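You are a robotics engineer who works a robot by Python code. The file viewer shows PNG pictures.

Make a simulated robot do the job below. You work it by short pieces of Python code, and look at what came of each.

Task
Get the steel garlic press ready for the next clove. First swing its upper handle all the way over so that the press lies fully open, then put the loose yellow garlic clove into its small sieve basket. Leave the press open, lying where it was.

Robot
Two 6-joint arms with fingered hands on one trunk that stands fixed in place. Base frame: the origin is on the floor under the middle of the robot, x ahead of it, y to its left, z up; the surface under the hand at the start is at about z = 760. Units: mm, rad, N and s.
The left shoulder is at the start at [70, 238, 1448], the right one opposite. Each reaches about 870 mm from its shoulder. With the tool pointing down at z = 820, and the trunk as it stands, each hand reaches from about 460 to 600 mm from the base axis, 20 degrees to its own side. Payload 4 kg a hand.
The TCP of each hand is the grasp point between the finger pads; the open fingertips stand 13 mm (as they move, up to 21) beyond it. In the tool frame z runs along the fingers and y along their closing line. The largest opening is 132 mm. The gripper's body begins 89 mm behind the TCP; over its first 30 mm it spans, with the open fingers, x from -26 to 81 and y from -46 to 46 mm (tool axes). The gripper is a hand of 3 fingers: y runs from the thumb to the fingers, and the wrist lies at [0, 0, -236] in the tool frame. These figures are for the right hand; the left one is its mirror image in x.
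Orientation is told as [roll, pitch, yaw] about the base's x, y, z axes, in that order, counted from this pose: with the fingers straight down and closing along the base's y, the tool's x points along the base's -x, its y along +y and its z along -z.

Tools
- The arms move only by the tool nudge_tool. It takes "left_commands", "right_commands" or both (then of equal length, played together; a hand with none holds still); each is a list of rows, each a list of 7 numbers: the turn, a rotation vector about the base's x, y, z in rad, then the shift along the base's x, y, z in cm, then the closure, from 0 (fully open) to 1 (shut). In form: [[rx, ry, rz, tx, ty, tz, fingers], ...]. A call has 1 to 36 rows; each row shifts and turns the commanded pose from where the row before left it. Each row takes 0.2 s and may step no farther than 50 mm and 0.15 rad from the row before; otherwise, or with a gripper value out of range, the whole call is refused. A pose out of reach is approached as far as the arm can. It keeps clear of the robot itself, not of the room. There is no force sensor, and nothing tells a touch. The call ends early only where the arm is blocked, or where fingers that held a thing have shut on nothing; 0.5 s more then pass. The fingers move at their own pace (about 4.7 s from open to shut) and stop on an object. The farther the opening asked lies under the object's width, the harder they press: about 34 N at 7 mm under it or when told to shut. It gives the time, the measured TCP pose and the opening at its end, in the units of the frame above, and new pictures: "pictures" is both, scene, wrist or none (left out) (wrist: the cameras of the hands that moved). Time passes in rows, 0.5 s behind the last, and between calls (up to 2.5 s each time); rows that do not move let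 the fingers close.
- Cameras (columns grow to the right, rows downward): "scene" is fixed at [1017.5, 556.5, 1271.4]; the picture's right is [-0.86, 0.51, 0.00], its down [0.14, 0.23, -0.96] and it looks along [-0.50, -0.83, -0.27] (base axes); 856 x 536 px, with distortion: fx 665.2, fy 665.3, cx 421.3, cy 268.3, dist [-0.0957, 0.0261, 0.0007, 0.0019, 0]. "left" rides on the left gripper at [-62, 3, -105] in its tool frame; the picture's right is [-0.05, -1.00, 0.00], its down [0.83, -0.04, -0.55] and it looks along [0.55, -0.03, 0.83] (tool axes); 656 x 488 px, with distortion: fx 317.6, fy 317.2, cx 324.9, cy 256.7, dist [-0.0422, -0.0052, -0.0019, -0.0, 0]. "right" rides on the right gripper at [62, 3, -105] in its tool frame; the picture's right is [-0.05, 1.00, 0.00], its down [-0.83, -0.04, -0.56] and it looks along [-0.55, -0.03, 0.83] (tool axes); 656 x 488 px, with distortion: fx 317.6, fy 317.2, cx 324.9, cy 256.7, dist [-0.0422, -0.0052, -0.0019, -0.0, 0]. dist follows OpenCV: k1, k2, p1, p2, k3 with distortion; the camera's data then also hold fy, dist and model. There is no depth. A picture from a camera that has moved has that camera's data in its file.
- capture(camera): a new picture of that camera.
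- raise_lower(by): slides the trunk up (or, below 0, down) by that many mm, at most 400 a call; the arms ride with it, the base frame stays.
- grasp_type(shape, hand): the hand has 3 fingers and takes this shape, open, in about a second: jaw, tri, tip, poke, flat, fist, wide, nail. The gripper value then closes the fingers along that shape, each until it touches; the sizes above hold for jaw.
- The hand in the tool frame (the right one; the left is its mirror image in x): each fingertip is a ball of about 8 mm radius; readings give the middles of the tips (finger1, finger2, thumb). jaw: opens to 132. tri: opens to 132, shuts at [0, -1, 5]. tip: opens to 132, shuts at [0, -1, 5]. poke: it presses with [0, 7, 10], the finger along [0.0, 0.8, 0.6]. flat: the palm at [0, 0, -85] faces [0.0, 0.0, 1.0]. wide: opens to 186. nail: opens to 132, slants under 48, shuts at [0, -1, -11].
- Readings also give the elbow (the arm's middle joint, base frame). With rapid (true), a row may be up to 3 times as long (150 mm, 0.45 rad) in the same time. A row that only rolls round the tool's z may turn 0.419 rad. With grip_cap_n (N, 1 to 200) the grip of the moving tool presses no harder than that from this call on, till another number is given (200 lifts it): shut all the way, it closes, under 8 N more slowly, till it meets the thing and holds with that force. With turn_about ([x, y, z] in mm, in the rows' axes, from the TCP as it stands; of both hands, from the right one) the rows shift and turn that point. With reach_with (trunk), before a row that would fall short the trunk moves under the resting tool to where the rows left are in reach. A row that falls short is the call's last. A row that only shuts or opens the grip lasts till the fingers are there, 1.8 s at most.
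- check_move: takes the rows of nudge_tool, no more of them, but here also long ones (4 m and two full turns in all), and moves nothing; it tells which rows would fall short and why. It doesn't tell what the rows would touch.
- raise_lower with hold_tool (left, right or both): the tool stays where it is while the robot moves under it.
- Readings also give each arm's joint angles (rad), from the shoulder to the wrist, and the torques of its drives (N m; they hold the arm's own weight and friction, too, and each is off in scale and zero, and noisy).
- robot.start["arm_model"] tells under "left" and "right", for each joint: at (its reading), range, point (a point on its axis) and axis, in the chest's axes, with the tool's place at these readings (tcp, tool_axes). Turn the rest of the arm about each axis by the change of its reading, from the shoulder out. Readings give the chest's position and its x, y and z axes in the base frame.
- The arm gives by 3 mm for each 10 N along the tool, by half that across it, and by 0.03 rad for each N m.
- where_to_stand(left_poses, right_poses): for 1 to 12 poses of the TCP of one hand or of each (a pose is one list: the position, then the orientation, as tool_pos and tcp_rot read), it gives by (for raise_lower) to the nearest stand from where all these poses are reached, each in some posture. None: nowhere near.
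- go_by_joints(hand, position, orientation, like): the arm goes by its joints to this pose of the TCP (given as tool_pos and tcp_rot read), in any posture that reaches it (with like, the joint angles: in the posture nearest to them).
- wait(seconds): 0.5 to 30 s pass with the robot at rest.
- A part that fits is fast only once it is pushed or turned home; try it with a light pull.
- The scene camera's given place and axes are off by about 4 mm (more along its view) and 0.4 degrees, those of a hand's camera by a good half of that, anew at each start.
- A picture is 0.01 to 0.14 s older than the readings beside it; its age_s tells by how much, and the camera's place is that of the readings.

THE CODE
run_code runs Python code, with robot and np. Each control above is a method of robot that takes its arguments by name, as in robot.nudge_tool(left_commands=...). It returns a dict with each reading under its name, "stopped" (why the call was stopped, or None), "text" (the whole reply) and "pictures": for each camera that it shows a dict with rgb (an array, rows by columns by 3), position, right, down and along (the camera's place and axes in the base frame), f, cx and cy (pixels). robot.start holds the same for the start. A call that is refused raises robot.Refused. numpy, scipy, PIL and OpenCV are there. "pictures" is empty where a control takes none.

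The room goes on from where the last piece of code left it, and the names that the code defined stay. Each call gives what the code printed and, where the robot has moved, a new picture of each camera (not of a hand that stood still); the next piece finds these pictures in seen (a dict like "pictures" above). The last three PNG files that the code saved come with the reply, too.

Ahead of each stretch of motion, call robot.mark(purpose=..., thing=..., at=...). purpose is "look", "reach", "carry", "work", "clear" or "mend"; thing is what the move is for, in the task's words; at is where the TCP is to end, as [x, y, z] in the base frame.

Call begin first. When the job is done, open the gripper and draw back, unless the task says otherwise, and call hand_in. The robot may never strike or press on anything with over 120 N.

Request:
begin()

```text
The code runs in /workdir/runs/start0.
time_s: 0.0
left_tool_pos: [656.7, 237.5, 1127.1]
left_tcp_rot: [0.001, 0.002, 0.001]
left_grip_width: 131.7
left_shape: jaw
left_fingertips: [[-13.0, 74.6, 5.0], [11.6, 74.3, 5.5], [-0.2, -75.1, 3.8]]
left_joint angles: [0.942, 0.0, 0.0, 0.983, 0.0, -1.925, 1.571]
left_joint torques: [16.76, -0.34, 0.32, 2.2, -0.15, -0.15, -0.32]
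left_elbow: [347.7, 238.8, 1285.7]
right_tool_pos: [400.1, -477.1, 1127.5]
right_tcp_rot: [0.002, 0.002, 0.001]
right_grip_width: 131.9
right_shape: jaw
right_fingertips: [[12.1, 74.5, 4.9], [-12.4, 74.2, 5.4], [-1.1, -75.0, 4.2]]
right_joint angles: [-0.195, 1.501, 0.0, 1.927, -1.705, 1.41, 1.93]
right_joint torques: [7.23, 12.09, 0.52, 0.38, -0.07, -0.03, 0.14]
right_elbow: [93.7, -556.9, 1418.3]
trunk travel left (down, up): [-893.0, 47.0]
chest position: [4.4, -1.7, 1447.5]
chest axes: [[1.0, 0.0004, -0.0027], [-0.0004, 1.0, 0.0011], [0.0027, -0.0011, 1.0]]
at 0 s; pictures: scene, right, left
```

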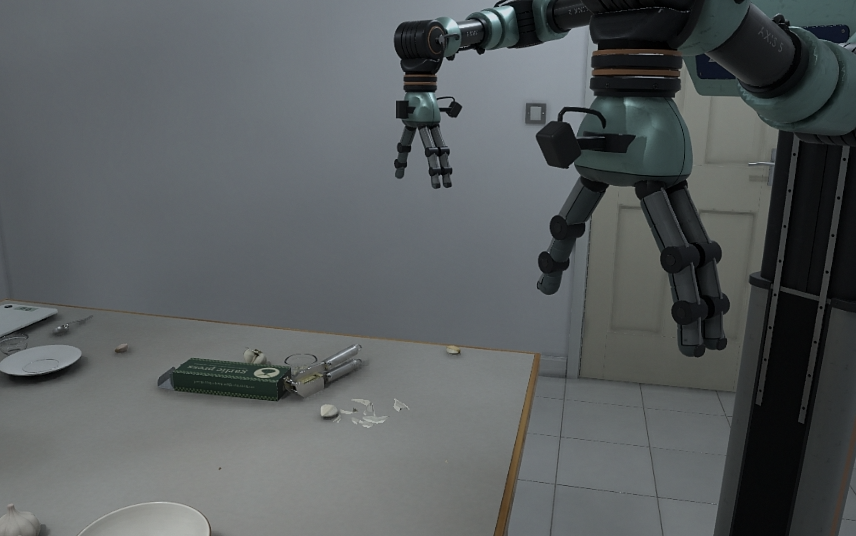

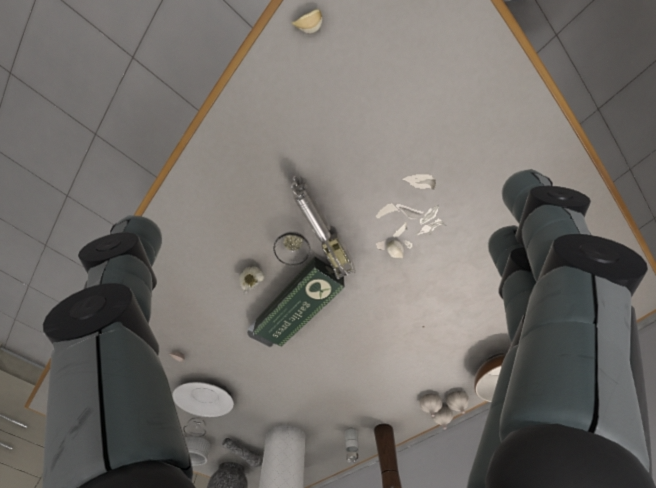

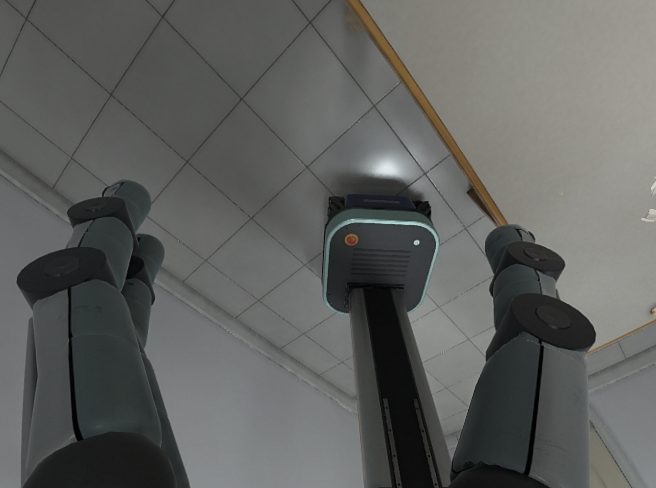

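```python
import cv2, json
from PIL import Image
S=robot.start
print(S.keys())
for k,p in S['pictures'].items():
    print(k,{a:(b if a!='rgb' else b.shape) for a,b in p.items()})
print(json.dumps(S['arm_model'],default=lambda x:np.array(x).tolist()))
def crop(p,box,s,name):
    im=Image.fromarray(p['rgb'] if isinstance(p,dict) else p).crop(box); im=im.resize((im.width*s,im.height*s),Image.BICUBIC); im.save(name)
P0=S['pictures']
crop(P0['scene'],(230,320,480,440),5,'a.png')
crop(P0['right'],(220,150,450,350),5,'b.png')
```

```text
dict_keys(['stopped', 'text', 'time_s', 'left_tool_pos', 'left_tcp_rot', 'left_grip_width', 'left_shape', 'left_fingertips', 'left_joint angles', 'left_joint torques', 'left_elbow', 'right_tool_pos', 'right_tcp_rot', 'right_grip_width', 'right_shape', 'right_fingertips', 'right_joint angles', 'right_joint torques', 'right_elbow', 'trunk travel left (down, up)', 'chest position', 'chest axes', 'pictures', 'arm_model'])
scene {'position': array([1017.5,  556.5, 1271.4]), 'right': array([-0.8577,  0.5142,  0.    ]), 'down': array([ 0.1367,  0.2281, -0.964 ]), 'along': array([-0.4957, -0.8268, -0.2659]), 'f': 665.2, 'cx': 421.3, 'cy': 268.3, 'fy': 665.3, 'dist': array([-0.0957,  0.0261,  0.0007,  0.0019,  0.    ]), 'model': 'radial', 'age_s': 0.028, 'rgb': (536, 856, 3)}
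right {'position': array([ 337.6, -475.1, 1233. ]), 'right': array([ 4.920e-02,  9.988e-01, -6.000e-04]), 'down': array([ 0.8319, -0.0406,  0.5536]), 'along': array([ 0.5529, -0.0277, -0.8328]), 'f': 317.6, 'cx': 324.9, 'cy': 256.7, 'fy': 317.2, 'dist': array([-0.0422, -0.0052, -0.0019, -0.    ,  0.    ]), 'model': 'radial', 'age_s': 0.02, 'rgb': (488, 656, 3)}
left {'position': array([ 719.9,  240.3, 1231.8]), 'right': array([ 5.110e-02, -9.986e-01, -7.000e-04]), 'down': array([-0.8307, -0.0428,  0.5551]), 'along': array([-0.5544, -0.0278, -0.8318]), 'f': 317.6, 'cx': 324.9, 'cy': 256.7, 'fy': 317.2, 'dist': array([-0.0422, -0.0052, -0.0019, -0.    ,  0.    ]), 'model': 'radial', 'age_s': 0.049, 'rgb': (488, 656, 3)}
{"left": {"at": [0.94335, 0.00035, 0.0, 0.98279, 0.0, -1.92457, 1.57027], "range": [[-1.15192, 2.96706], [-0.40143, 2.56563], [0.0, 0.0], [0.03491, 2.51327], [-2.86234, 2.86234], [-2.00713, 2.00713], [-3.00197, 3.00197]], "point": [[66.0, 169.5, 0.4], [66.0, 239.3, 0.4], [144.0, 239.2, -55.9], [343.5, 239.2, -162.9], [448.6, 239.2, -155.5], [649.5, 239.3, -80.3], [649.7, 239.3, -135.3]], "axis": [[0.0, -1.0, 0.0011], [0.5849, 0.0009, 0.8111], [0.0, 0.0, 0.0], [0.0002, -1.0, 0.001], [-0.9366, -0.0005, -0.3504], [0.0002, -1.0, 0.001], [-0.0043, 0.001, 1.0]], "slides": [false, false, false, false, false, false, false], "tcp": [650.5, 239.1, -316.7], "tool_axes": [[-1.0, 0.0004, -0.0043], [0.0004, 1.0, -0.001], [0.0043, -0.001, -1.0]]}, "right": {"at": [-0.19583, 1.50046, 0.0, 1.92667, -1.70588, 1.41058, 1.93016], "range": [[-1.15192, 2.96706], [-0.40143, 2.56563], [0.0, 0.0], [0.03491, 2.51327], [-2.86234, 2.86234], [-2.00713, 2.00713], [-3.00197, 3.00197]], "point": [[66.0, -166.3, 0.8], [66.0, -236.1, 0.9], [64.7, -332.0, -5.6], [91.1, -555.8, -26.6], [194.3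, -548.8, -46.3], [392.6, -474.2, -79.8], [392.8, -474.3, -134.8]], "axis": [[0.0, -1.0, 0.0011], [-0.9814, 0.0002, 0.1919], [0.0, 0.0, 0.0], [0.1914, -0.0691, 0.9791], [0.9246, 0.3474, -0.1563], [-0.3522, 0.9359, -0.0026], [0.004, -0.0013, -1.0]], "slides": [false, false, false, false, false, false, false], "tcp": [393.5, -474.5, -316.1], "tool_axes": [[-1.0, -0.0005, -0.004], [-0.0005, 1.0, -0.0013], [0.004, -0.0013, -1.0]]}}
at 0 s; pictures: a.png, b.png
```

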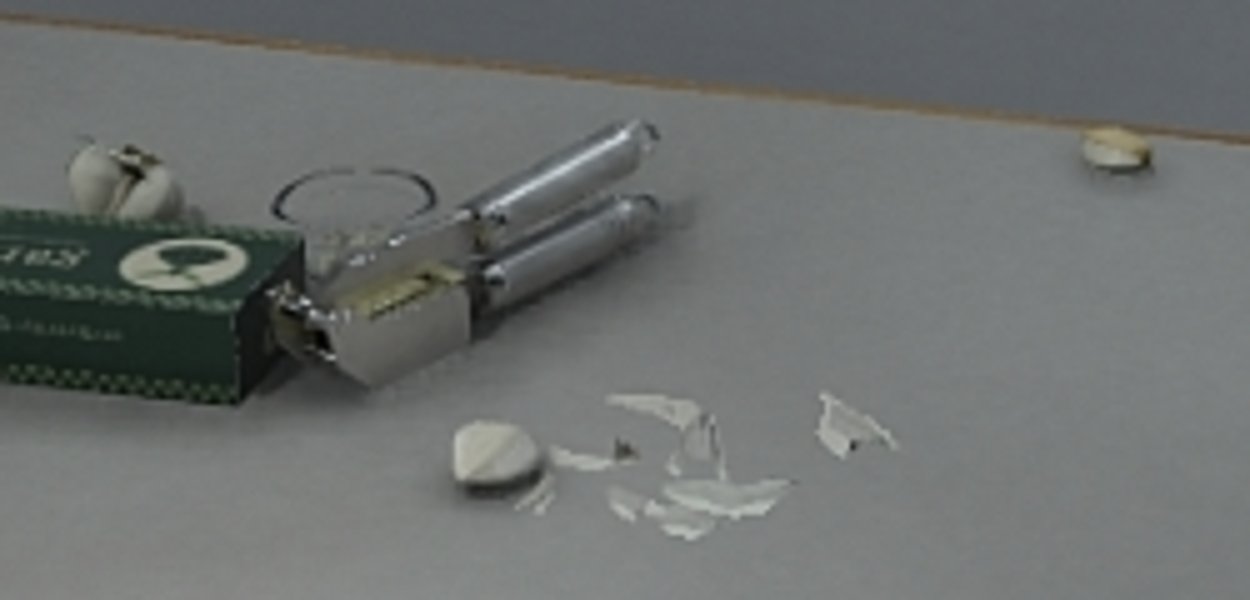

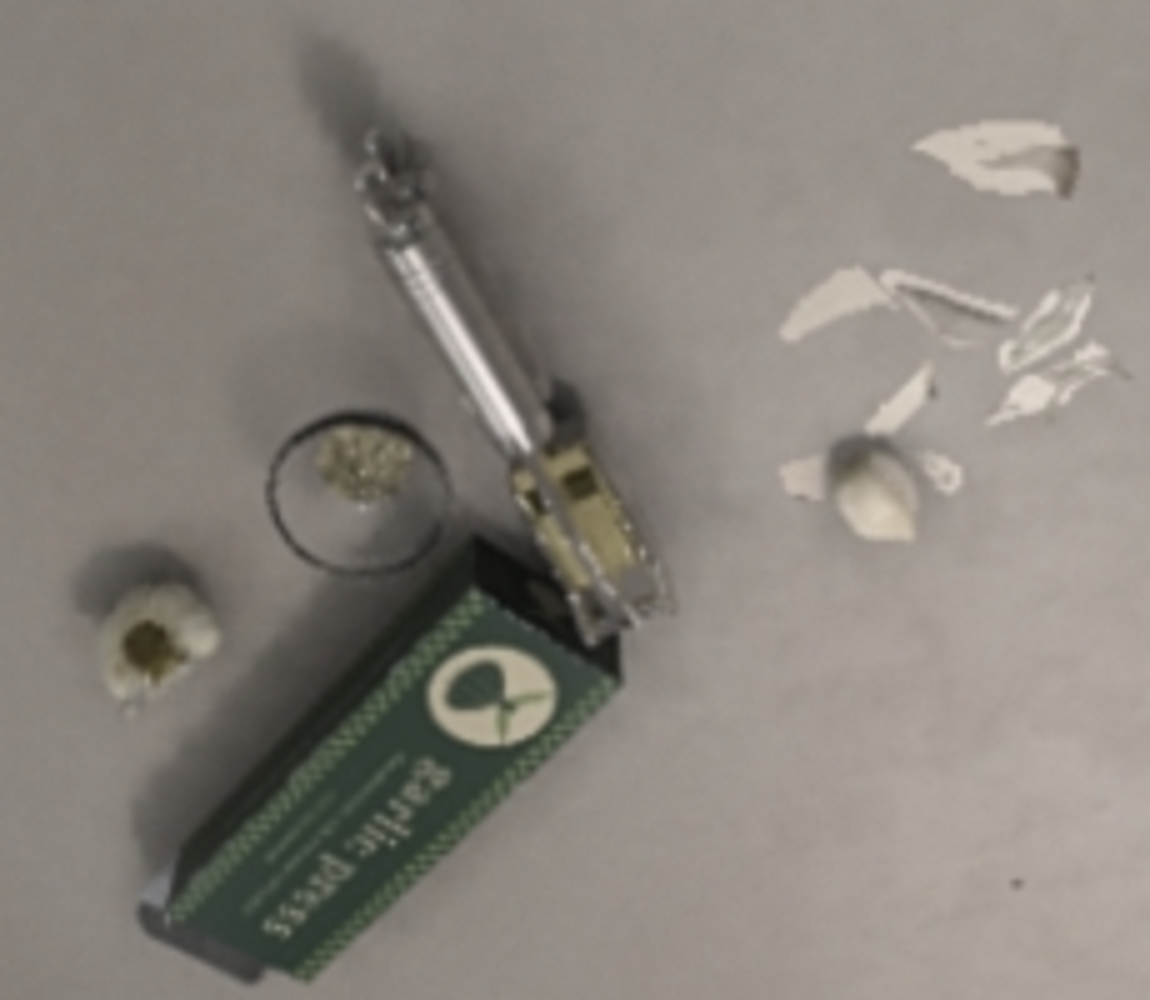

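```python
np.set_printoptions(precision=2,suppress=True,linewidth=160)
def K(p): return np.array([[p['f'],0,p['cx']],[0,p['fy'],p['cy']],[0,0,1]])
def RC(p): return np.array([p['right'],p['down'],p['along']])
def ray(p,u,v):
    x=cv2.undistortPoints(np.array([[[u,v]]],float),K(p),np.array(p['dist']))[0,0]
    d=RC(p).T@np.array([x[0],x[1],1]); return np.array(p['position'],float),d/np.linalg.norm(d)
def onz(p,u,v,z):
    o,d=ray(p,u,v); return o+d*(z-o[2])/d[2]
def proj(p,X):
    X=np.atleast_2d(np.array(X,float)); c=(X-p['position'])@RC(p).T
    return cv2.projectPoints(c,np.zeros(3),np.zeros(3),K(p),np.array(p['dist']))[0][:,0]
def tri(*obs):
    A=np.zeros((3,3));b=np.zeros(3);rs=[]
    for p,u,v in obs:
        o,d=ray(p,u,v);M=np.eye(3)-np.outer(d,d);A+=M;b+=M@o;rs.append((M,o))
    X=np.linalg.solve(A,b); return X,[round(float(np.linalg.norm(M@(X-o))),1) for M,o in rs]
sc=P0['scene'];r0=P0['right']
fs=lambda x,y:(sc,230+(x+.5)/5-.5,320+(y+.5)/5-.5)
fr=lambda x,y:(r0,220+(x+.5)/5-.5,150+(y+.5)/5-.5)
print('clove',tri(fs(1117,150),(r0,308,21)))
print('white clove',tri(fs(497,455),fr(875,495)))
print('skin',tri(fs(850,430),fr(1010,160)))
print('box corner top',tri(fs(237,312),fr(620,680)))
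print('box corner top2',tri(fs(303,233),fr(477,588)))
print('box corner bottom',tri(fs(240,403),fr(615,630)))
print('upper start',tri(fs(478,215),fr(518,450)))
print('upper end',tri(fs(640,137),fr(395,240)))
print('hinge',tri(fs(310,305),fr(630,615)))
print('speck',tri((sc,220,468),fr(1017,883)))
print('bowl',tri(fs(355,200),fr(360,493)))
crop(P0['scene'],(270,335,375,405),12,'a.png')
crop(P0['right'],(270,165,375,290),9,'b.png')
crop(P0['right'],(280,0,340,45),14,'c.png')
```

```text
clove (array([ 307.98, -496.17,  749.06]), [2.3, 2.3])
white clove (array([ 641.67, -366.54,  757.44]), [0.5, 0.5])
skin (array([ 524.72, -332.36,  750.66]), [2.3, 2.3])
box corner top (array([ 697.67, -458.78,  785.21]), [1.3, 1.3])
box corner top2 (array([ 654.92, -507.89,  785.85]), [0.5, 0.5])
box corner bottom (array([ 699.55, -458.75,  751.73]), [2.0, 2.0])
upper start (array([ 596.71, -489.56,  788.08]), [2.8, 2.8])
upper end (array([ 518.59, -520.82,  792.04]), [4.9, 4.9])
hinge (array([ 671.8 , -455.19,  782.61]), [0.2, 0.2])
speck (array([ 843.18, -290.17,  754.08]), [1.0, 1.0])
bowl (array([ 620.42, -545.82,  776.88]), [0.0, 0.0])
at 0 s; pictures: a.png, b.png, c.png
```

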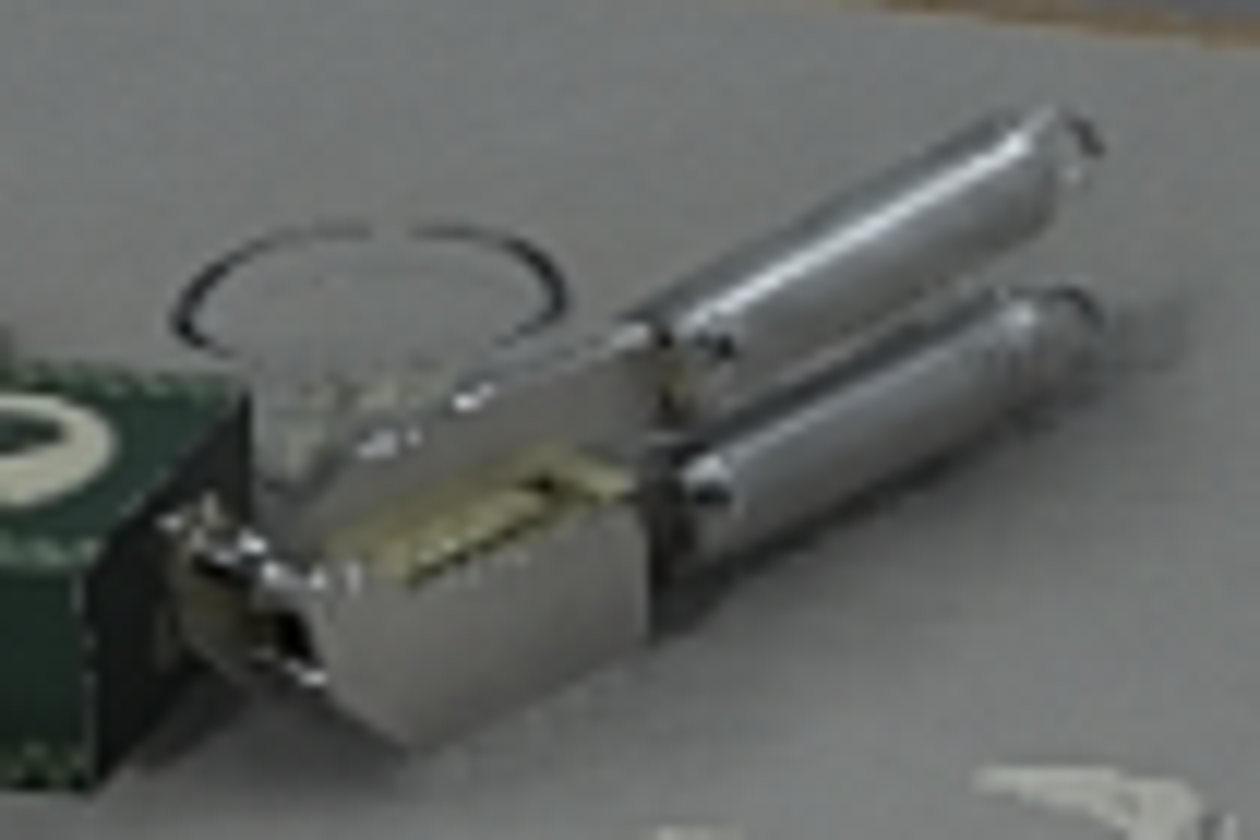

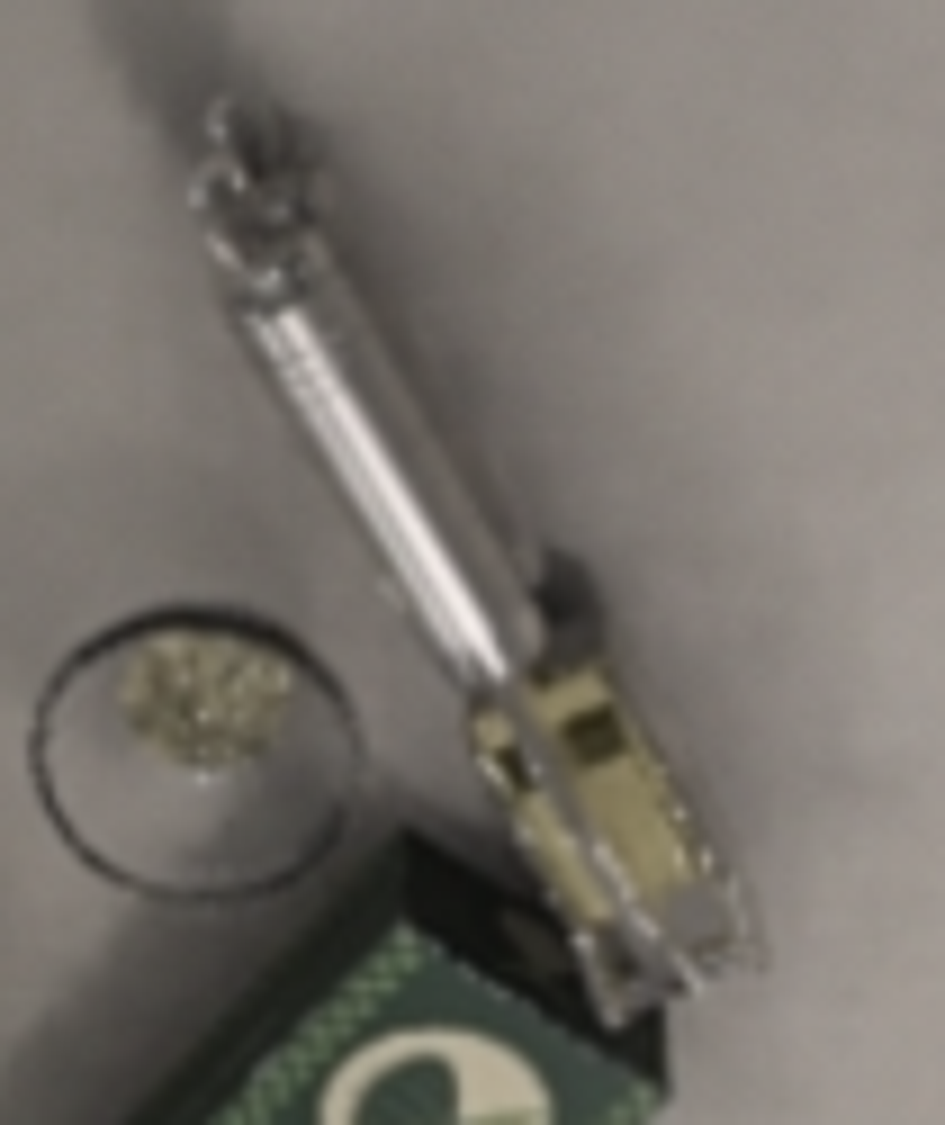

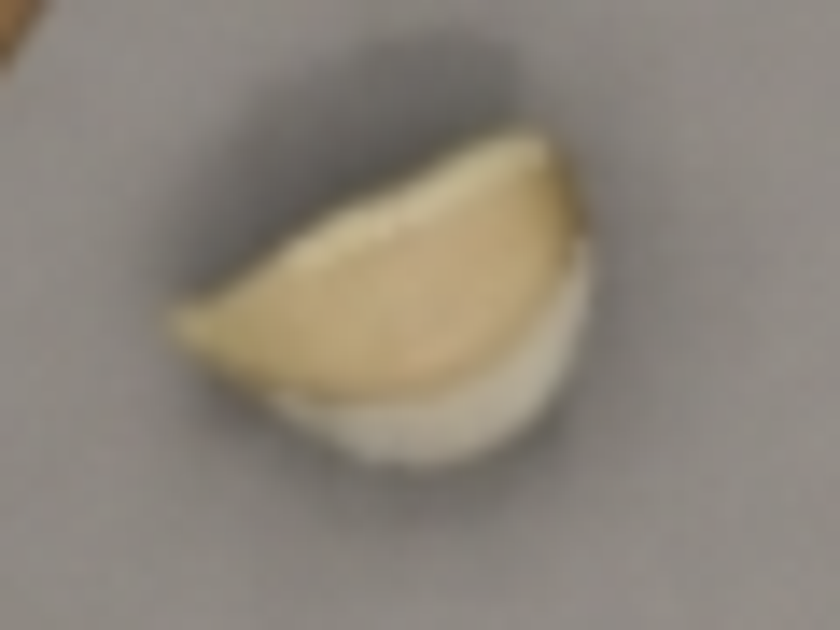

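```python
from scipy.spatial.transform import Rotation as Rot
from scipy.optimize import least_squares
for uv in [(539,354),(520,445),(503,535)]: print('edge',onz(sc,*uv,755))
for uv in [(350,0),(500,222)]: print('edge L',onz(P0['left'],*uv,755))
for uv in [(497,0),(654,268),(275,0),(135,212)]: print('edge R',onz(r0,*uv,755))
R0=np.diag([-1.,1,-1])
def Rof(rpy): return Rot.from_euler('xyz',rpy).as_matrix()@R0
def rpyof(R): return Rot.from_matrix(R@R0.T).as_euler('xyz')
M=S['arm_model']['right']
def fk(q,chest):
    R=np.eye(3);t=np.zeros(3);pts=[]
    for i in range(7):
        p=np.array(M['point'][i]);a=np.array(M['axis'][i])
        pts.append(R@p+t+chest)
        if np.linalg.norm(a)<.5: continue
        Ri=Rot.from_rotvec(a/np.linalg.norm(a)*(q[i]-M['at'][i])).as_matrix()
        t=R@(p-Ri@p)+t;R=R@Ri
    return R@np.array(M['tcp'])+t+chest,R@np.array(M['tool_axes']).T,np.array(pts)
idx=[0,1,3,4,5,6]
lo=np.array(M['range'])[idx,0];hi=np.array(M['range'])[idx,1]
def ik(p,R,q0,chest):
    def f(x):
        q=np.zeros(7);q[idx]=x;pp,RR,_=fk(q,chest)
        return np.r_[pp-p,300*Rot.from_matrix(RR@R.T).as_rotvec()]
    r=least_squares(f,np.clip(np.array(q0)[idx],lo+1e-4,hi-1e-4),bounds=(lo,hi));q=np.zeros(7);q[idx]=r.x
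    return q,np.linalg.norm(r.fun)
ch0=np.array(S['chest position'])
print(fk(S['right_joint angles'],ch0)[0])
H=np.array([672,-455,785.]);yaw=.41
u=np.array([np.cos(yaw),np.sin(yaw),0]);ez=np.array([0,0,1.])
for dz in [-300,-370]:
  for tilt in [.7,.85]:
    ch=ch0+[0,0,dz];q=np.array(S['right_joint angles']);print('dz',dz,'tilt',tilt)
    R=Rof([0,-tilt,yaw])
    for th in [5,45,90,135,160,185]:
        t=np.radians(th);p=H+122*(-u*np.cos(t)+ez*np.sin(t))-5*R[:,2]
        q,e=ik(p,R,q,ch);pts=fk(q,ch)[2]
        print(th,p,q,round(e,1),'elbow',pts[3],'wr',pts[5])
```

```text
edge [ 184.03 -377.17  755.  ]
edge [ 438.66 -122.61  755.  ]
edge [588.59  30.91 755.  ]
edge L [771.82 213.23 755.  ]
edge L [488.17 -69.96 755.  ]
edge R [ 292.32 -264.27  755.  ]
edge R [715.11 155.79 755.  ]
edge R [ 282.96 -532.61  755.  ]
edge R [ 549.7  -805.15  755.  ]
[ 398.22 -475.98 1131.81]
dz -300 tilt 0.7
5 [ 557.58 -504.73  799.46] [ 0.03  1.07  0.    1.5  -1.7   0.96  0.98] 0.0 elbow [ 104.97 -519.2   996.04] wr [ 418.03 -565.42  980.23]
45 [ 589.93 -490.67  875.09] [ 0.26  1.03  0.    1.52 -1.81  1.17  1.09] 0.0 elbow [ 141.24 -513.27  997.76] wr [ 450.37 -551.36 1055.86]
90 [ 669.05 -456.28  910.82] [ 0.66  0.71  0.    1.31 -2.16  1.43  1.04] 0.0 elbow [ 243.67 -446.08  974.66] wr [ 529.49 -516.98 1091.6 ]
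135 [ 748.16 -421.9   875.09] [ 0.9   0.47  0.    0.9  -2.4   1.31  0.87] 0.0 elbow [ 313.72 -383.31  996.05] wr [ 608.61 -482.59 1055.86]
160 [ 774.19 -410.59  830.55] [ 1.01  0.4   0.    0.59 -2.43  1.14  0.74] 0.0 elbow [ 337.04 -362.76 1018.49] wr [ 634.63 -471.29 1011.32]
185 [ 780.51 -407.84  778.19] [ 1.15  0.37  0.    0.19 -2.39  0.91  0.53] 4.5 elbow [ 355.56 -352.77 1053.25] wr [ 636.32 -465.89  959.61]
dz -300 tilt 0.85
5 [ 557.09 -504.94  798.93] [-0.11  1.13  0.    1.5  -1.45  0.72  0.81] 0.0 elbow [  85.97 -527.89 1009.84] wr [ 394.33 -575.73  954.93]
45 [ 589.44 -490.88  874.57] [ 0.08  1.14  0.    1.55 -1.59  0.89  1.01] 0.0 elbow [ 111.73 -529.27 1018.28] wr [ 426.67 -561.66 1030.57]
90 [ 668.55 -456.5   910.3 ] [ 0.53  0.78  0.    1.38 -1.99  1.22  1.02] 0.0 elbow [ 211.45 -463.74  967.72] wr [ 505.79 -527.28 1066.3 ]
135 [ 747.67 -422.11  874.57] [ 0.78  0.52  0.    1.   -2.23  1.18  0.85] 0.0 elbow [ 288.57 -396.65  973.02] wr [ 584.91 -492.9  1030.57]
160 [ 773.7  -410.8   830.03] [ 0.88  0.44  0.    0.74 -2.25  1.05  0.7 ] 0.0 elbow [ 312.93 -373.96  986.45] wr [ 610.93 -481.59  986.03]
185 [ 780.02 -408.05  777.67] [ 0.98  0.4   0.    0.4  -2.18  0.89  0.47] 0.0 elbow [ 332.54 -361.95 1008.92] wr [ 617.26 -478.85  933.66]
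dz -370 tilt 0.7
5 [ 557.58 -504.73  799.46] [ 0.01  1.26  0.    1.59 -1.57  0.95  1.09] 0.0 elbow [ 101.96 -543.28  982.08] wr [ 418.02 -565.42  980.23]
45 [ 589.93 -490.67  875.09] [ 0.37  1.1   0.    1.57 -1.77  1.3   1.17] 0.0 elbow [ 151.7  -523.24  953.88] wr [ 450.37 -551.36 1055.86]
90 [ 669.05 -456.28  910.82] [ 0.8   0.72  0.    1.33 -2.18  1.57  1.09] 0.0 elbow [ 264.57 -448.52  931.83] wr [ 529.49 -516.97 1091.6 ]
135 [ 748.16 -421.9   875.09] [ 1.    0.48  0.    0.96 -2.42  1.44  0.93] 0.0 elbow [ 325.35 -387.12  950.77] wr [ 608.61 -482.59 1055.86]
160 [ 774.19 -410.59  830.55] [ 1.05  0.42  0.    0.74 -2.47  1.3   0.84] 0.0 elbow [ 339.44 -368.47  959.53] wr [ 634.63 -471.29 1011.32]
185 [ 780.51 -407.84  778.19] [ 1.06  0.39  0.    0.57 -2.46  1.15  0.75] 0.0 elbow [ 343.01 -360.75  959.43] wr [ 640.95 -468.54  958.96]
dz -370 tilt 0.85
5 [ 557.09 -504.94  798.93] [-0.32  1.52  0.    1.61 -1.05  0.52  0.8 ] 0.0 elbow [  93.66 -557.83 1053.28] wr [ 394.33 -575.73  954.93]
45 [ 589.44 -490.88  874.57] [-0.41  1.86  0.    1.61 -0.59  0.43  0.67] 0.0 elbow [ 134.02 -544.88 1150.85] wr [ 426.68 -561.68 1030.57]
90 [ 668.55 -456.5   910.3 ] [-0.72  2.33  0.    1.41  0.41  0.45  0.09] 0.0 elbow [ 238.26 -469.45 1225.91] wr [ 505.79 -527.31 1066.29]
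135 [ 747.67 -422.11  874.57] [-1.03  2.57  0.    1.13  0.87  0.56 -0.1 ] 12.6 elbow [ 316.08 -412.21 1191.65] wr [ 572.94 -500.48 1028.46]
160 [ 773.7  -410.8   830.03] [-1.14  2.57  0.    1.09  1.07  0.58 -0.28] 43.5 elbow [ 327.11 -412.24 1163.69] wr [ 569.94 -506.72  983.39]
185 [ 780.02 -408.05  777.67] [-1.15  2.57  0.    1.19  1.23  0.51 -0.47] 65.2 elbow [ 327.92 -412.24 1161.22] wr [ 554.58 -491.85  954.61]
at 0 s; pictures: none, as the robot has not moved
```

```python
robot.mark(purpose="reach",thing="upper handle of the garlic press",at=[557,-505,800])
r=robot.raise_lower(by=-210)
print(r['text'])
```

```text
time_s: 3.1
left_tool_pos: [656.6, 236.8, 918.7]
left_tcp_rot: [0.001, 0.002, 0.001]
left_grip_width: 131.7
left_shape: jaw
left_fingertips: [[-13.0, 74.6, 5.0], [11.6, 74.3, 5.5], [-0.2, -75.1, 3.8]]
left_joint angles: [0.946, 0.0, 0.0, 0.983, -0.002, -1.927, 1.571]
left_joint torques: [16.64, 0.47, 0.42, 2.16, -0.12, -0.08, -0.32]
left_elbow: [347.6, 237.5, 1071.2]
right_tool_pos: [398.7, -477.2, 918.2]
right_tcp_rot: [0.002, 0.002, 0.001]
right_grip_width: 131.9
right_shape: jaw
right_fingertips: [[12.1, 74.5, 4.9], [-12.4, 74.2, 5.4], [-1.1, -75.0, 4.2]]
right_joint angles: [-0.195, 1.504, 0.0, 1.925, -1.702, 1.412, 1.929]
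right_joint torques: [6.66, 11.82, 0.48, 0.06, -0.16, -0.08, 0.11]
right_elbow: [94.3, -557.1, 1210.3]
trunk travel left (down, up): [-683.0, 257.0]
chest position: [3.4, -1.4, 1237.1]
chest axes: [[1.0, 0.0, -0.0025], [0.0, 1.0, 0.0011], [0.0025, -0.0011, 1.0]]
at 3 s; pictures: scene, right, left
```

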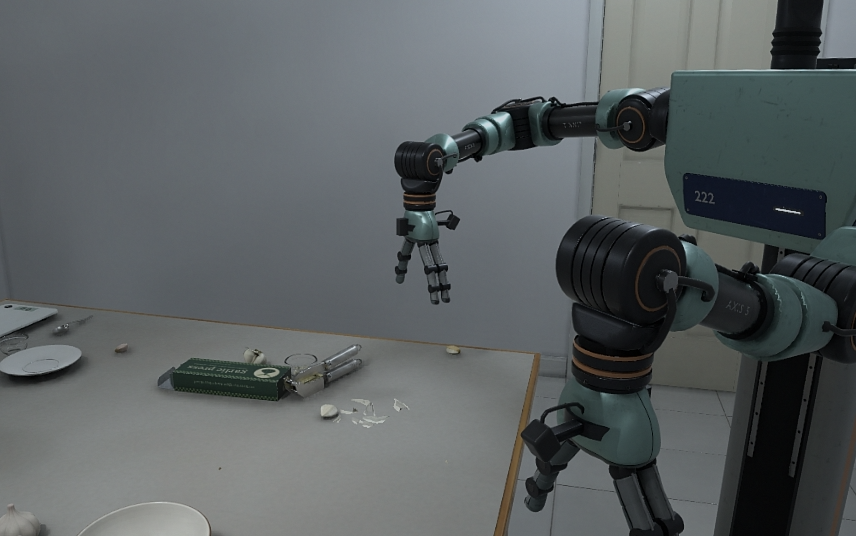

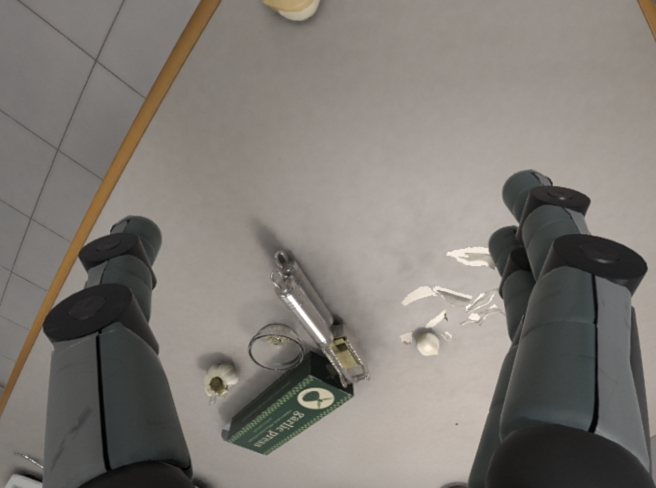

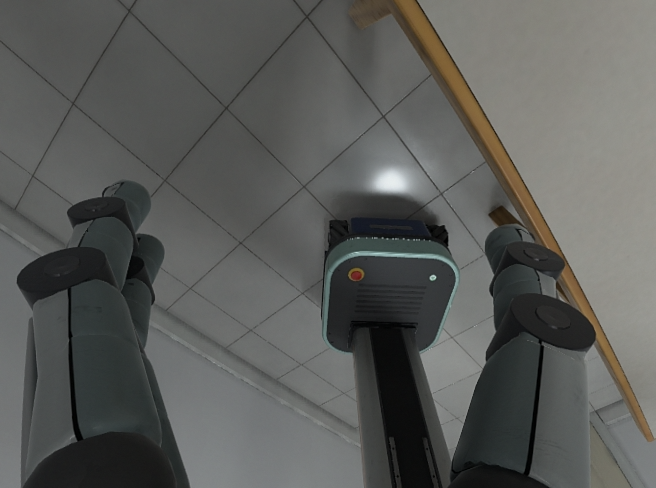

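```python
def avg(cam,n=4):
    ps=[robot.capture(camera=cam)['pictures'][cam] for _ in range(n)]
    p=dict(ps[-1]);p['rgb']=np.clip(np.mean([x['rgb'].astype(float) for x in ps],0)+.5,0,255).astype(np.uint8);return p
r1=seen['right'];s1=seen['scene']
print({a:b for a,b in r1.items() if a!='rgb'})
from PIL import ImageDraw
def zoom(p,box,s,name,pts=None,gain=1.0,grid=10,lines=None):
    a=np.clip(p['rgb'].astype(float)*gain,0,255).astype(np.uint8)
    im=Image.fromarray(a).crop(box); im=im.resize((im.width*s,im.height*s),Image.BICUBIC)
    d=ImageDraw.Draw(im)
    f=lambda x,y:((x-box[0]+.5)*s,(y-box[1]+.5)*s)
    for x in range(-(-box[0]//grid)*grid,box[2],grid):
        X=f(x,0)[0];d.line([X,0,X,8],fill='yellow');d.text((X+2,8),str(x),fill='yellow')
    for y in range(-(-box[1]//grid)*grid,box[3],grid):
        Y=f(0,y)[1];d.line([0,Y,8,Y],fill='yellow');d.text((10,Y-5),str(y),fill='yellow')
    if pts is not None:
        for x,y in proj(p,pts):
            X,Y=f(x,y);d.ellipse([X-3,Y-3,X+3,Y+3],outline='red')
    for L in (lines or []):
        d.line([f(*xy) for xy in proj(p,L)],fill='cyan')
    im.save(name)
    return lambda X,Y:(p,box[0]+X/s-.5,box[1]+Y/s-.5)
z1=zoom(r1,(240,235,390,410),7,'a.png',gain=1.3)
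z1b=zoom(r1,(390,235,520,435),6,'b.png',gain=1.1)
```

```text
{'position': array([ 335.5, -474.3, 1023.7]), 'right': array([ 0.05,  1.  , -0.  ]), 'down': array([ 0.83, -0.04,  0.55]), 'along': array([ 0.55, -0.03, -0.83]), 'f': 317.6, 'cx': 324.9, 'cy': 256.7, 'fy': 317.2, 'dist': array([-0.04, -0.01, -0.  , -0.  ,  0.  ]), 'model': 'radial', 'age_s': 0.023}
at 3 s; pictures: a.png, b.png
```

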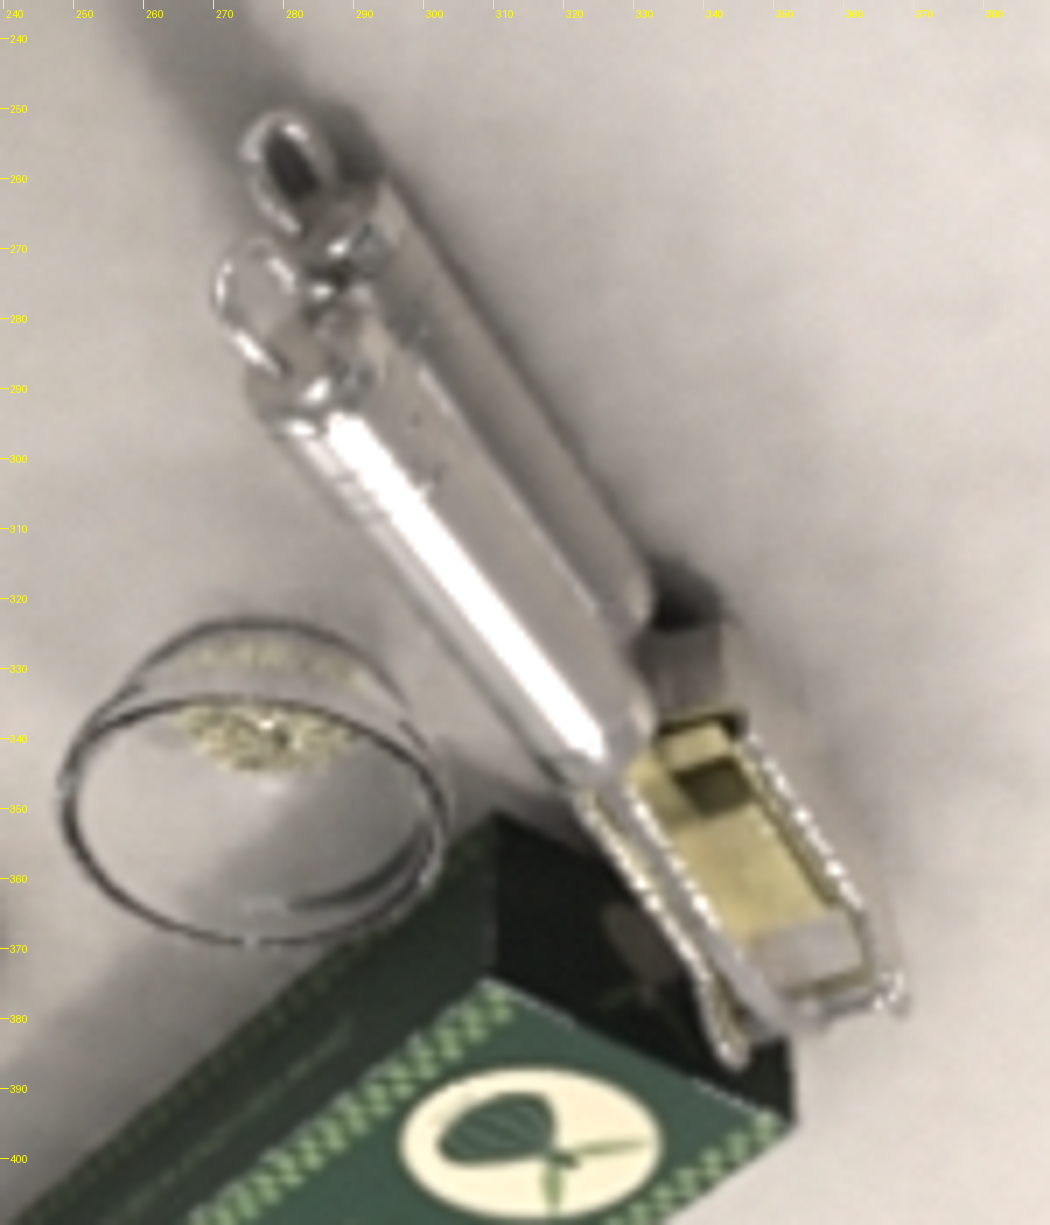

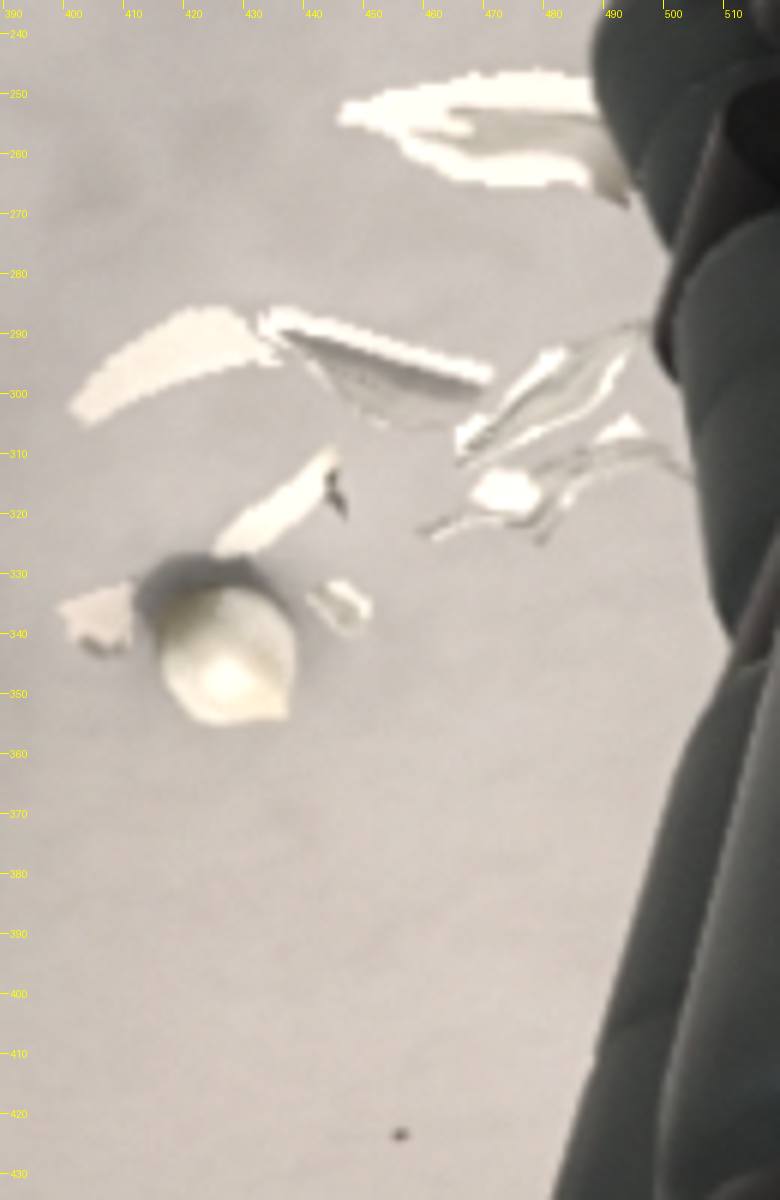

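```python
f9=lambda x,y:(r0,270+x/9-.5,165+y/9-.5)
f12=lambda x,y:(sc,270+x/12-.5,335+y/12-.5)
print('speck',tri(fr(1017,883),z1b(400,1134)))
print('skin tip',tri(fr(915,148),z1b(337,115)))
print('skin tip2',tri(fr(783,335),z1b(76,418)))
print('box top',tri(fr(620,680),z1(795,1125)))
print('box top2',tri(fr(477,588),z1(488,975)))
print('box bot2',tri(fr(475,535),z1(497,815)))
print('loop up',tri(f9(222,192),z1(255,285)))
print('loop low',tri(f9(237,122),z1(287,155)))
print('upper end',tri(f9(262,268),z1(308,365)))
print('hinge R',tri(f9(752,955),z1(888,992)))
print('hinge L',tri(f9(610,1008),z1(732,1045)))
print('dark sq',tri(f9(595,733),z1(713,785)))
for z in (790,795,800,805):
    print(z,onz(*z1(308,365),z),onz(*z1(605,745),z-7),onz(*f12(1030,160),z),onz(*f12(700,345),z-7))
```

```text
speck (array([ 835.31, -293.37,  762.55]), [0.3, 0.3])
skin tip (array([ 513.71, -363.33,  759.66]), [0.6, 0.6])
skin tip2 (array([ 573.34, -402.75,  765.59]), [0.4, 0.4])
box top (array([ 687.22, -459.08,  799.93]), [0.8, 0.8])
box top2 (array([ 648.43, -507.97,  795.62]), [0.6, 0.6])
box bot2 (array([ 649.86, -508.79,  761.04]), [0.4, 0.4])
loop up (array([ 502.11, -526.92,  798.82]), [0.6, 0.6])
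loop low (array([ 500.46, -526.16,  771.48]), [0.9, 0.9])
upper end (array([ 515.05, -521.73,  799.26]), [0.6, 0.6])
hinge R (array([ 661.24, -442.46,  792.25]), [0.4, 0.4])
hinge L (array([ 670.39, -469.49,  795.18]), [0.8, 0.8])
dark sq (array([ 613.11, -470.79,  787.24]), [0.5, 0.5])
790 [ 522.61 -523.1   790.  ] [ 607.7  -487.18  783.  ] [ 520.21 -517.09  790.  ] [ 588.33 -491.2   783.  ]
795 [ 518.6  -522.06  795.  ] [ 602.04 -486.91  788.  ] [ 525.37 -505.94  795.  ] [ 592.73 -480.48  788.  ]
800 [ 514.6  -521.01  800.  ] [ 596.39 -486.64  793.  ] [ 530.54 -494.79  800.  ] [ 597.12 -469.75  793.  ]
805 [ 510.6  -519.97  805.  ] [ 590.73 -486.38  798.  ] [ 535.7  -483.64  805.  ] [ 601.51 -459.02  798.  ]
at 3 s; pictures: none, as the robot has not moved
```

```python
last=r
def pose(r=None):
    r=r or last; return np.array(r['right_tool_pos'],float),Rof(r['right_tcp_rot'])
def rows_from(poses,start=None):
    p,R=start or pose();rows=[]
    for P,Q,g in poses:
        rows.append([*map(float,Rot.from_matrix(Q@R.T).as_rotvec()),*map(float,(np.array(P)-p)/10),float(g)]);p,R=np.array(P,float),Q
    return rows
def seg(a,b,n,g0,g1,ease=True):
    (p,R),(P,Q)=a,b;w=Rot.from_matrix(Q@R.T).as_rotvec();out=[]
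    for i in range(1,n+1):
        t=i/n;s=(.5-.5*np.cos(np.pi*t))*.7+.3*t if ease else t
        out.append((np.array(p)+s*(np.array(P)-p),Rot.from_rotvec(w*s).as_matrix()@R,g0+(g1-g0)*t))
    return out
def show(r):
    for k in ['stopped','time_s','right_tool_pos','right_tcp_rot','right_grip_width','right_fingertips','right_joint angles','right_joint torques','right_elbow','chest position']: print(k,r.get(k))
def go(poses,start=None,**kw):
    global last
    last=robot.nudge_tool(right_commands=rows_from(poses,start),**kw);show(last);return last
H=np.array([666,-456,792.]);yaw=.409
u=np.array([np.cos(yaw),np.sin(yaw),0]);a_=np.cross(ez,u)
Rg=Rof([0,-.62,yaw])
G=H-122*u+[0,0,6]-5*Rg[:,2]
A=G+[0,0,125]
path=seg(pose(),(A,Rg),13,.62,.62)
print(robot.check_move(right_commands=rows_from(path))['text'])
go(path)
```

```text
every row is in reach
right fingertips at the last pose, as now bent (base frame): [[514.0, -440.0, 917.0], [531.0, -432.0, 931.0], [581.0, -573.0, 925.0]]
stopped None
time_s 6.7
right_tool_pos [548.4, -505.5, 927.9]
right_tcp_rot [-0.006, -0.621, 0.408]
right_grip_width 49.9
right_fingertips [[12.5, 33.6, 5.4], [-11.6, 33.1, 5.1], [-0.1, -33.2, 3.2]]
right_joint angles [0.023, 1.201, 0.0, 1.597, -1.689, 1.028, 1.121]
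right_joint torques [7.95, 13.33, 0.55, 2.13, 0.17, -0.52, 0.17]
right_elbow [105.3, -538.3, 1121.3]
chest position [3.7, -1.4, 1237.5]
at 7 s; pictures: scene, right
```

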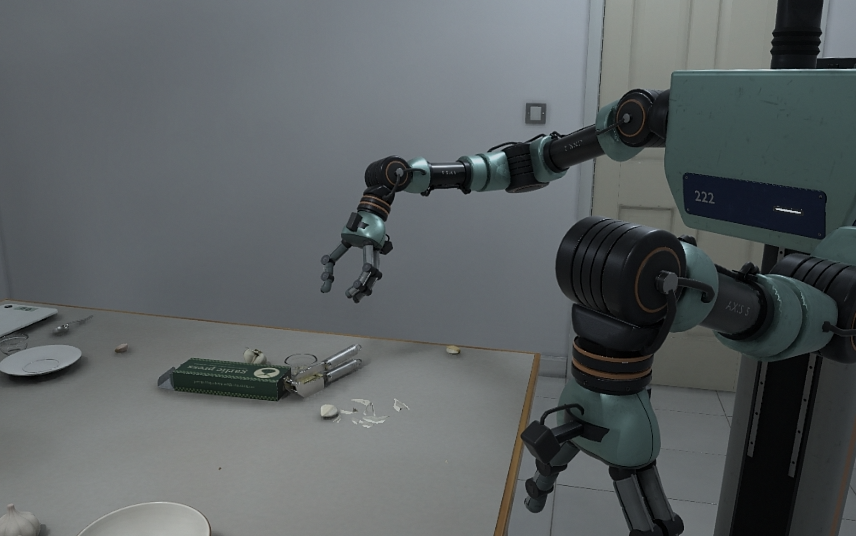

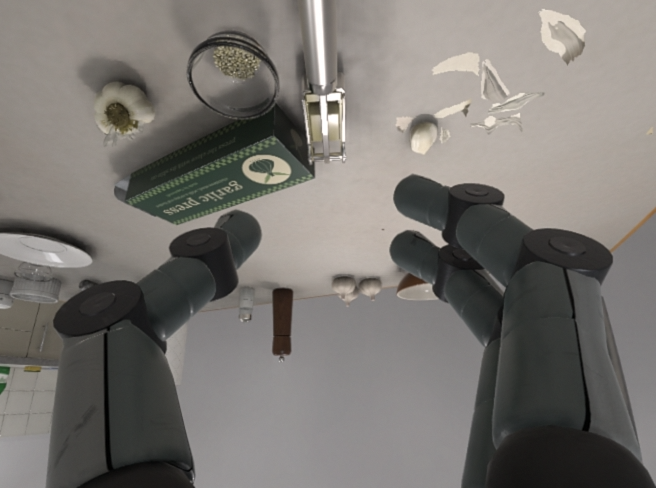

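```python
r2=seen['right']
last=robot.raise_lower(by=-103);show(last)
r3=robot.capture(camera='right')['pictures']['right']
z2=zoom(r2,(260,0,400,190),6,'a.png',gain=1.2,pts=[H,H+14*a_,H-14*a_,H-122*u+[0,0,6]])
z3=zoom(r3,(240,90,420,300),6,'b.png',gain=1.2,pts=[H,H+14*a_,H-14*a_,H-122*u+[0,0,6]])
```

```text
stopped None
time_s 8.5
right_tool_pos [548.7, -504.8, 826.3]
right_tcp_rot [-0.006, -0.621, 0.408]
right_grip_width 49.9
right_fingertips [[12.5, 33.6, 5.4], [-11.6, 33.1, 5.1], [-0.1, -33.2, 3.2]]
right_joint angles [0.024, 1.204, 0.0, 1.599, -1.688, 1.028, 1.122]
right_joint torques [8.68, 12.94, 0.5, 1.87, 0.04, -0.4, 0.1]
right_elbow [102.1, -535.6, 1017.9]
chest position [2.5, -0.0, 1134.6]
at 9 s; pictures: scene, right, left, a.png, b.png
```

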